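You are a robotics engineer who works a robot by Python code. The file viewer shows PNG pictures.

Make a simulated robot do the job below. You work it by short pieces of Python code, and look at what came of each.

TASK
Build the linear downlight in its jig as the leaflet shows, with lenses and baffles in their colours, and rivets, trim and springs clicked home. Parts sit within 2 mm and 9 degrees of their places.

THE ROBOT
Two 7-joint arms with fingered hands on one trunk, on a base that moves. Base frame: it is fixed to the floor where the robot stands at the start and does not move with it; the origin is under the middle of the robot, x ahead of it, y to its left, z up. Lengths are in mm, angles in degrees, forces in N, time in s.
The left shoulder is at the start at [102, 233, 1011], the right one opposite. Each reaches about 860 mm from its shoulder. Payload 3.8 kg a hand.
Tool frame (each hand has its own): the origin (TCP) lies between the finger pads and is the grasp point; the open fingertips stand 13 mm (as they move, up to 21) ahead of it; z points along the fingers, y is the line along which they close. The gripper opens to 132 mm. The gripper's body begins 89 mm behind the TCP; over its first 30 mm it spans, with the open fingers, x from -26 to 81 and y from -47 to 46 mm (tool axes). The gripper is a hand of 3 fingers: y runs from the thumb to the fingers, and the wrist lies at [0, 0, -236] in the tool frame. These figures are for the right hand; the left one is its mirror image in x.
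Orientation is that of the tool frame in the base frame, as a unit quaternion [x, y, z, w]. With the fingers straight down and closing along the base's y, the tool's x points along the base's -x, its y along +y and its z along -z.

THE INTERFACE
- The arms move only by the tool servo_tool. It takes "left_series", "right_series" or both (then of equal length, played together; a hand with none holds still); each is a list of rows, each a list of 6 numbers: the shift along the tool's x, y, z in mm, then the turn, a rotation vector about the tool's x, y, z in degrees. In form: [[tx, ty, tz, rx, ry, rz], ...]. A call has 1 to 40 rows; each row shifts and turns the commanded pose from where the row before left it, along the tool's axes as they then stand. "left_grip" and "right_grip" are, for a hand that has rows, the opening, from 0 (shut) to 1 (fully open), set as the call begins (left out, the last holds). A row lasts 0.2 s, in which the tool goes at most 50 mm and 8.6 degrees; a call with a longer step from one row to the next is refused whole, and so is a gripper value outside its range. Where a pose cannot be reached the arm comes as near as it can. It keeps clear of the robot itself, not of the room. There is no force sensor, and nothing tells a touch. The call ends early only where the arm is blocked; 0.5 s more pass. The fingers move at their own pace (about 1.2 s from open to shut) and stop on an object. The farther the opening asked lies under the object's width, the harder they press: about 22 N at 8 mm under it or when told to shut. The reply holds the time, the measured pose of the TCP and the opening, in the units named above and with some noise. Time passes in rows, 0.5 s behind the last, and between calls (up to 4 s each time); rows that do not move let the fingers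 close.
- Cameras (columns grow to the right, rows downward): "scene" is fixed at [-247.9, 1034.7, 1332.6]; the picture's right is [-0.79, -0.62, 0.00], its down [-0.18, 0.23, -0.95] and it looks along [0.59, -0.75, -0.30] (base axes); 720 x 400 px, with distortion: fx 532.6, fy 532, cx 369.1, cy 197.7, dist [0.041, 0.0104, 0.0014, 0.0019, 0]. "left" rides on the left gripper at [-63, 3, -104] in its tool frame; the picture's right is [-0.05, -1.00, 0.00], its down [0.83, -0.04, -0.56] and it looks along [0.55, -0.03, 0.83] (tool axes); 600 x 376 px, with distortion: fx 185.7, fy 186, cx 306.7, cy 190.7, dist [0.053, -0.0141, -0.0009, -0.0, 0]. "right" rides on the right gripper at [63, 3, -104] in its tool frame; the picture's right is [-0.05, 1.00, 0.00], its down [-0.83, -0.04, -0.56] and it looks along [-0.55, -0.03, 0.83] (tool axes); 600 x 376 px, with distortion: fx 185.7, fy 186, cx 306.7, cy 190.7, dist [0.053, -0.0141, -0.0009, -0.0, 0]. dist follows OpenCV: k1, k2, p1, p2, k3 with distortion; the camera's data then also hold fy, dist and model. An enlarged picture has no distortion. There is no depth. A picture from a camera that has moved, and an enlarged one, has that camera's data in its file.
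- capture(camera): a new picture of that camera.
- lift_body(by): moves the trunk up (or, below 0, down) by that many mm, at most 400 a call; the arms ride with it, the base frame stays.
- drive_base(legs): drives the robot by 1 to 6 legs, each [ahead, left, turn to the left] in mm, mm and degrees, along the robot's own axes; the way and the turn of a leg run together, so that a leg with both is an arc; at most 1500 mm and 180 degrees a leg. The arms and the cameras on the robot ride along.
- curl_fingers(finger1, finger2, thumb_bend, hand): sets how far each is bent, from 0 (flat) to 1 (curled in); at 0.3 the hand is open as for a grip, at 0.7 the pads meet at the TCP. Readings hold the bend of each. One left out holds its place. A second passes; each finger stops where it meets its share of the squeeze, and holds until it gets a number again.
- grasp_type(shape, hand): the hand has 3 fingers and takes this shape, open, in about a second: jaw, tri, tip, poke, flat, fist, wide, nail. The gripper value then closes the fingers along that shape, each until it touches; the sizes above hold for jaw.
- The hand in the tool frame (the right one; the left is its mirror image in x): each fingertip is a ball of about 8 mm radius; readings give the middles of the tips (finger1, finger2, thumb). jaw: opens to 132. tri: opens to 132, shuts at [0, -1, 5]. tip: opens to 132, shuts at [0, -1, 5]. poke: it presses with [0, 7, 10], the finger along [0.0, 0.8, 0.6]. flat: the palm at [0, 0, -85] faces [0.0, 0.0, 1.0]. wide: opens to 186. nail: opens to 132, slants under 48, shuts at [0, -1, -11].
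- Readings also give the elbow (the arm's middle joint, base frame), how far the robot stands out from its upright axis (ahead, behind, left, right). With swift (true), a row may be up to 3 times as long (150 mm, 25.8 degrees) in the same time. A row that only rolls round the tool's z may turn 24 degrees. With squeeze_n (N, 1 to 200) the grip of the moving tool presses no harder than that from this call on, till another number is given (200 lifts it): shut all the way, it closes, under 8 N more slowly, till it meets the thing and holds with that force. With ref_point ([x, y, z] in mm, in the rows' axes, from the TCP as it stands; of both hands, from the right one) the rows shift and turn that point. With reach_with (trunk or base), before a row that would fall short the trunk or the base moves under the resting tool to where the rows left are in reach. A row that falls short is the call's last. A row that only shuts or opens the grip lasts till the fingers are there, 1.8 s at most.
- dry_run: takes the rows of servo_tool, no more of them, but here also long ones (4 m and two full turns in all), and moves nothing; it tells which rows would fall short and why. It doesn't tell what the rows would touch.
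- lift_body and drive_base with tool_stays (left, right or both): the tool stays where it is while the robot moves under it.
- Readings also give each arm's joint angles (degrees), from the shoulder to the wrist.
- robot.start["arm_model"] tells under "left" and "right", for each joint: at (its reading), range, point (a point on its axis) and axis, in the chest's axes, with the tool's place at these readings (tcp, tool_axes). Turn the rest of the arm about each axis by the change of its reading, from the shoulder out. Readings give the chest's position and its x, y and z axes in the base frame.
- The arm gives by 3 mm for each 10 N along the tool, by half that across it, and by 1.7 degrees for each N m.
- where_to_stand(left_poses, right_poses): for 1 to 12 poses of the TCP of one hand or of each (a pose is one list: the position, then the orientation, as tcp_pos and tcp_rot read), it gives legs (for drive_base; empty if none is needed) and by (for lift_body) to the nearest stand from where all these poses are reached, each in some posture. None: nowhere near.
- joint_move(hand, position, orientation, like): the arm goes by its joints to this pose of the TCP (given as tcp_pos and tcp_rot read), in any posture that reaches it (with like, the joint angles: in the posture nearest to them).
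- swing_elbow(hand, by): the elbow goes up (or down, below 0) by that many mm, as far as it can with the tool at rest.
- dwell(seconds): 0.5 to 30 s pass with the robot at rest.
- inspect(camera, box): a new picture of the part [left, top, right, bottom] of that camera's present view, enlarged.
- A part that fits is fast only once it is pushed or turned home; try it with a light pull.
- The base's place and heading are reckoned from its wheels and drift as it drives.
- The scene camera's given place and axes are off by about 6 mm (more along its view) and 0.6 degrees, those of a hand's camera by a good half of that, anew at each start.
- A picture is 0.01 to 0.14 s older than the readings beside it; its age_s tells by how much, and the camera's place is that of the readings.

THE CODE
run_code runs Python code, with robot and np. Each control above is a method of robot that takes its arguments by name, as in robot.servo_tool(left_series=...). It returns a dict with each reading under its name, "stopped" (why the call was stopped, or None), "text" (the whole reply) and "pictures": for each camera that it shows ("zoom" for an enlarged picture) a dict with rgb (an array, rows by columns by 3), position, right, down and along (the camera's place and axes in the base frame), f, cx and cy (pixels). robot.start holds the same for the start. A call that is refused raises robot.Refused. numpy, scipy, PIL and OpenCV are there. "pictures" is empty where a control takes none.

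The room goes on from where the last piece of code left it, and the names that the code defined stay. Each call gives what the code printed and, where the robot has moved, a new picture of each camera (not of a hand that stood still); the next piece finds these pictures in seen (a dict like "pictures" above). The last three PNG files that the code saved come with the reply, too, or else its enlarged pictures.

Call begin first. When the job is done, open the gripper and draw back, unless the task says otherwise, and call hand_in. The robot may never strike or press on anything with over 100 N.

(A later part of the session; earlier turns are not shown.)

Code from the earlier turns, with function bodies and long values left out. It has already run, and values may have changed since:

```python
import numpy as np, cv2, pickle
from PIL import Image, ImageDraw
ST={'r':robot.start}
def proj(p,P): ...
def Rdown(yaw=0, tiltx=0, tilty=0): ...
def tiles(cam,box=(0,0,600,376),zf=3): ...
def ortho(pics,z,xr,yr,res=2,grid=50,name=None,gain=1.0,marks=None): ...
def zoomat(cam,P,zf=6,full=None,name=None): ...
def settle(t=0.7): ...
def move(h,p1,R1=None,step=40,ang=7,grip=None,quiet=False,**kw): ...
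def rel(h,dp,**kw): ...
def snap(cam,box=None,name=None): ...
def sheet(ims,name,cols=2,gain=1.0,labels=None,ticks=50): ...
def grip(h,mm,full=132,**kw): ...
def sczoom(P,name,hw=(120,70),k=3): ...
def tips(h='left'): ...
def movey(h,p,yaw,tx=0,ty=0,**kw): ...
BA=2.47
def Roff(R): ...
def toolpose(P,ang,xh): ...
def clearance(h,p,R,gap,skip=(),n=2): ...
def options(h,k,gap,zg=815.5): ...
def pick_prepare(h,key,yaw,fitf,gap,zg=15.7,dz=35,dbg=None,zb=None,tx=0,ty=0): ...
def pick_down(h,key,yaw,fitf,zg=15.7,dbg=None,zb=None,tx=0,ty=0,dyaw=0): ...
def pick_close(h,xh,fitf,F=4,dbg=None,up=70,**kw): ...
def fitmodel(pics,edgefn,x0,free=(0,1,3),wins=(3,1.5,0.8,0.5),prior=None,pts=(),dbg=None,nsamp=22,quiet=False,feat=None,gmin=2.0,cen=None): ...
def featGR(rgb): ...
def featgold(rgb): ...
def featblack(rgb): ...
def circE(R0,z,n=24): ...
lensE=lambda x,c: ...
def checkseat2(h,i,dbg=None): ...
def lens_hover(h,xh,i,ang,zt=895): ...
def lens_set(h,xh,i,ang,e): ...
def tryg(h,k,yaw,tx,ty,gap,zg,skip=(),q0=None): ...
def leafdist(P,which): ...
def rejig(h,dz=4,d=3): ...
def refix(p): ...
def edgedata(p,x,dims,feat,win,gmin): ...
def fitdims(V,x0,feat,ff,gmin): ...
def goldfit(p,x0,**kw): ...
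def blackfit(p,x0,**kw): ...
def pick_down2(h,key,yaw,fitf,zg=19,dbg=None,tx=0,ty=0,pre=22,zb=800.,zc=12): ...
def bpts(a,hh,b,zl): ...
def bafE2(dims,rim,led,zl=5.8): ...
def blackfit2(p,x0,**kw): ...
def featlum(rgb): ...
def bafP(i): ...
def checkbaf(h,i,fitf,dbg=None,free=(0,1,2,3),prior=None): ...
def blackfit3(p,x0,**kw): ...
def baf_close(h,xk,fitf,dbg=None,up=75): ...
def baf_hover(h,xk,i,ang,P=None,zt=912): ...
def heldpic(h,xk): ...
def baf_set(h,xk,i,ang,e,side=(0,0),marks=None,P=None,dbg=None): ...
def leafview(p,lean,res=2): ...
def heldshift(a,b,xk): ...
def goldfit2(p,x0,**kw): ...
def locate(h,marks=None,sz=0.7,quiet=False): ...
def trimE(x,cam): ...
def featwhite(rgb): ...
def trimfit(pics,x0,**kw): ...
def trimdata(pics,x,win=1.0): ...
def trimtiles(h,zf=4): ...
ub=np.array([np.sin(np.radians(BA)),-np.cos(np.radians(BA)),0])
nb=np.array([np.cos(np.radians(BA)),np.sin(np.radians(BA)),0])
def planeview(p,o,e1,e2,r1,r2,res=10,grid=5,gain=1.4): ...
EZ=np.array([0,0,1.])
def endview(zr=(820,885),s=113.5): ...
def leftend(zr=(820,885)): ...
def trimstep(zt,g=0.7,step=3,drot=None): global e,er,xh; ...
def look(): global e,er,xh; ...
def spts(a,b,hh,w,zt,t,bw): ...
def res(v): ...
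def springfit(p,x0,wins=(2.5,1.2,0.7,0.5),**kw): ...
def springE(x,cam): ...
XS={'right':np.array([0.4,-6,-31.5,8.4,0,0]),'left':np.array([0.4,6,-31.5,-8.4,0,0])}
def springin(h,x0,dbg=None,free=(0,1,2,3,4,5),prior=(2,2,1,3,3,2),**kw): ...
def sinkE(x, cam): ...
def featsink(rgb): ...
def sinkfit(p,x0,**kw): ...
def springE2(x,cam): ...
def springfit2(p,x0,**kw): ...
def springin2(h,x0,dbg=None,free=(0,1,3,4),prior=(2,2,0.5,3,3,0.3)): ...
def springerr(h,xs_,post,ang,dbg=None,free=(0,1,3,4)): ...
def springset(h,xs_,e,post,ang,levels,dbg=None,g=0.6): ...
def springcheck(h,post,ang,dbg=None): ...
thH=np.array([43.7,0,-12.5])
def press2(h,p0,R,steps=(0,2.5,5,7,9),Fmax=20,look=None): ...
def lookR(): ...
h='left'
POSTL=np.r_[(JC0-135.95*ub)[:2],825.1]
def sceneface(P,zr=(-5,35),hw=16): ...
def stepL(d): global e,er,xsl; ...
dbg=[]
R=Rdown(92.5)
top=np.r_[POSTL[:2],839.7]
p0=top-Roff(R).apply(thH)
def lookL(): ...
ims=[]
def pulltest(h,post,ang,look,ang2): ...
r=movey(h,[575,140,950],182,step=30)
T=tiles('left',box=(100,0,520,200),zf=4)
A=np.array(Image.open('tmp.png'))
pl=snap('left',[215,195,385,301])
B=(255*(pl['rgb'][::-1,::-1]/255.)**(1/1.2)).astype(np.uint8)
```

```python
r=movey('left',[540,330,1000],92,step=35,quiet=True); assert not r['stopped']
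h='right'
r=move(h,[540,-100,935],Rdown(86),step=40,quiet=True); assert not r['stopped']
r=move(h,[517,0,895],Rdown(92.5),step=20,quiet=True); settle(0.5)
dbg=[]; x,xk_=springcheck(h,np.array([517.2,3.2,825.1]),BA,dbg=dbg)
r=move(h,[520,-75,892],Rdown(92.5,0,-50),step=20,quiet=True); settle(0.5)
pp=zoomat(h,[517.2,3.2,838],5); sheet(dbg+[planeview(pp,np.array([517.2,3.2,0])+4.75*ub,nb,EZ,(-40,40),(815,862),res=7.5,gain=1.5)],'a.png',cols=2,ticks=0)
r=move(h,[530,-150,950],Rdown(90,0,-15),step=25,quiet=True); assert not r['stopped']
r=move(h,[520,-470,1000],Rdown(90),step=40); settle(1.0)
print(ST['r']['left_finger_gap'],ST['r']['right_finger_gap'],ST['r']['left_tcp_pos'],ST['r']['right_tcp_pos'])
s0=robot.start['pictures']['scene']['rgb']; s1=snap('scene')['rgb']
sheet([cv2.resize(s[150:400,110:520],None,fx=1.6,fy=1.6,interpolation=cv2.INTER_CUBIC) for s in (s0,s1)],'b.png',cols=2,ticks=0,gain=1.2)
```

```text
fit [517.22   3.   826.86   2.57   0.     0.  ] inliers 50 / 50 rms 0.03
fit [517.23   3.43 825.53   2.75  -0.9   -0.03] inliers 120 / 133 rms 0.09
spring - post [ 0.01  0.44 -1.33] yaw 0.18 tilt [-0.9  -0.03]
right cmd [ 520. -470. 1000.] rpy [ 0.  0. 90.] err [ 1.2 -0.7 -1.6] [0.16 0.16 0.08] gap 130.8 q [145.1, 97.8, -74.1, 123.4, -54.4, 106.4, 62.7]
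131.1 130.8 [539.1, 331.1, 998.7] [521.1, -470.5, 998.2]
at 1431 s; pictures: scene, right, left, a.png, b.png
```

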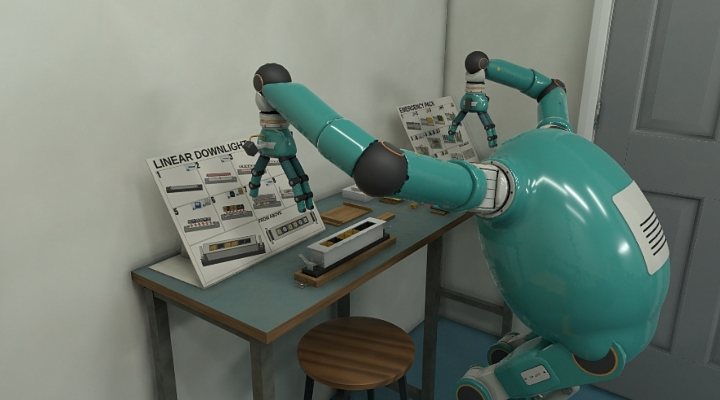

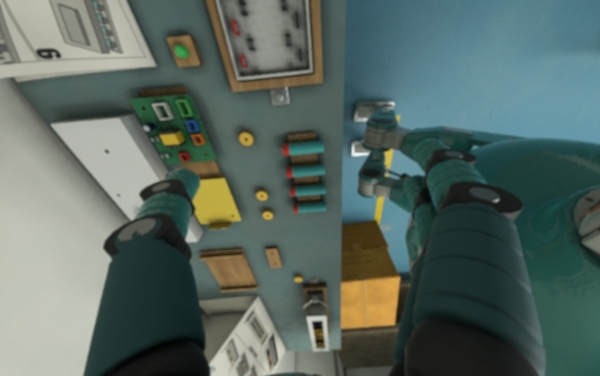

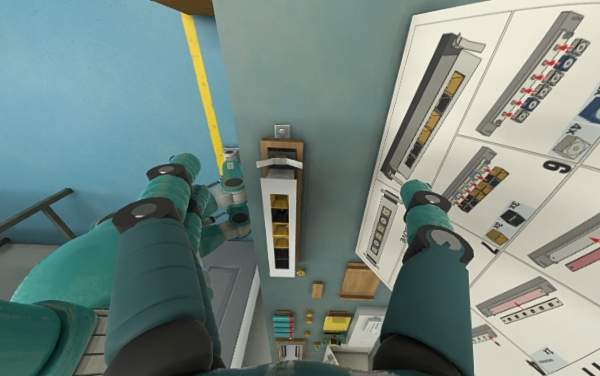

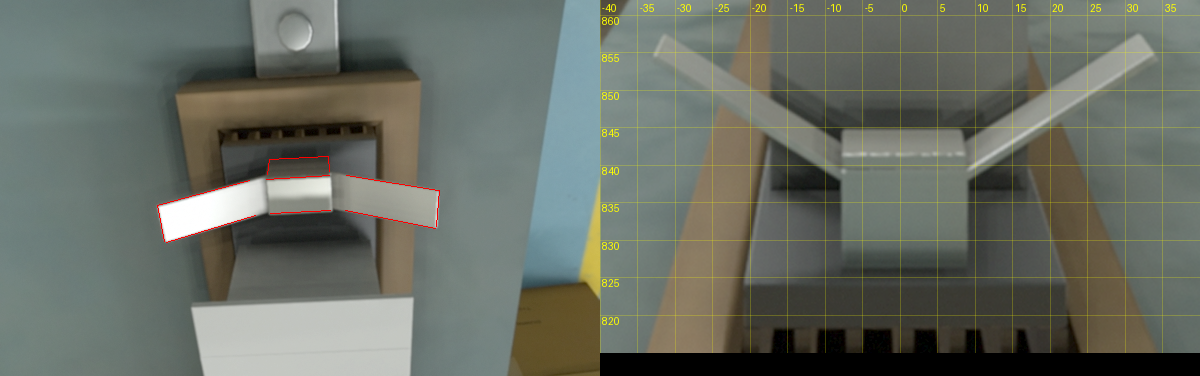

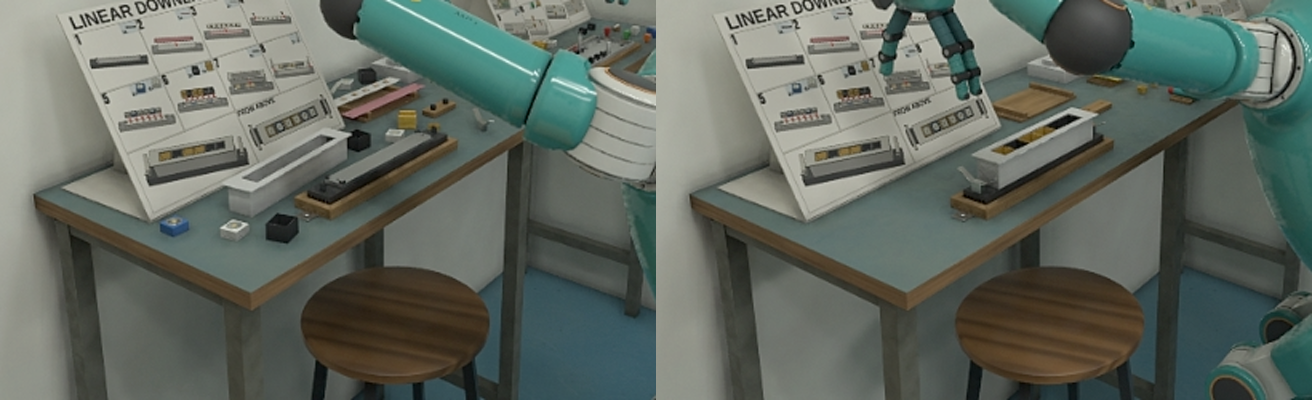

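Request:
hand_in()

```text
Handed in.
```

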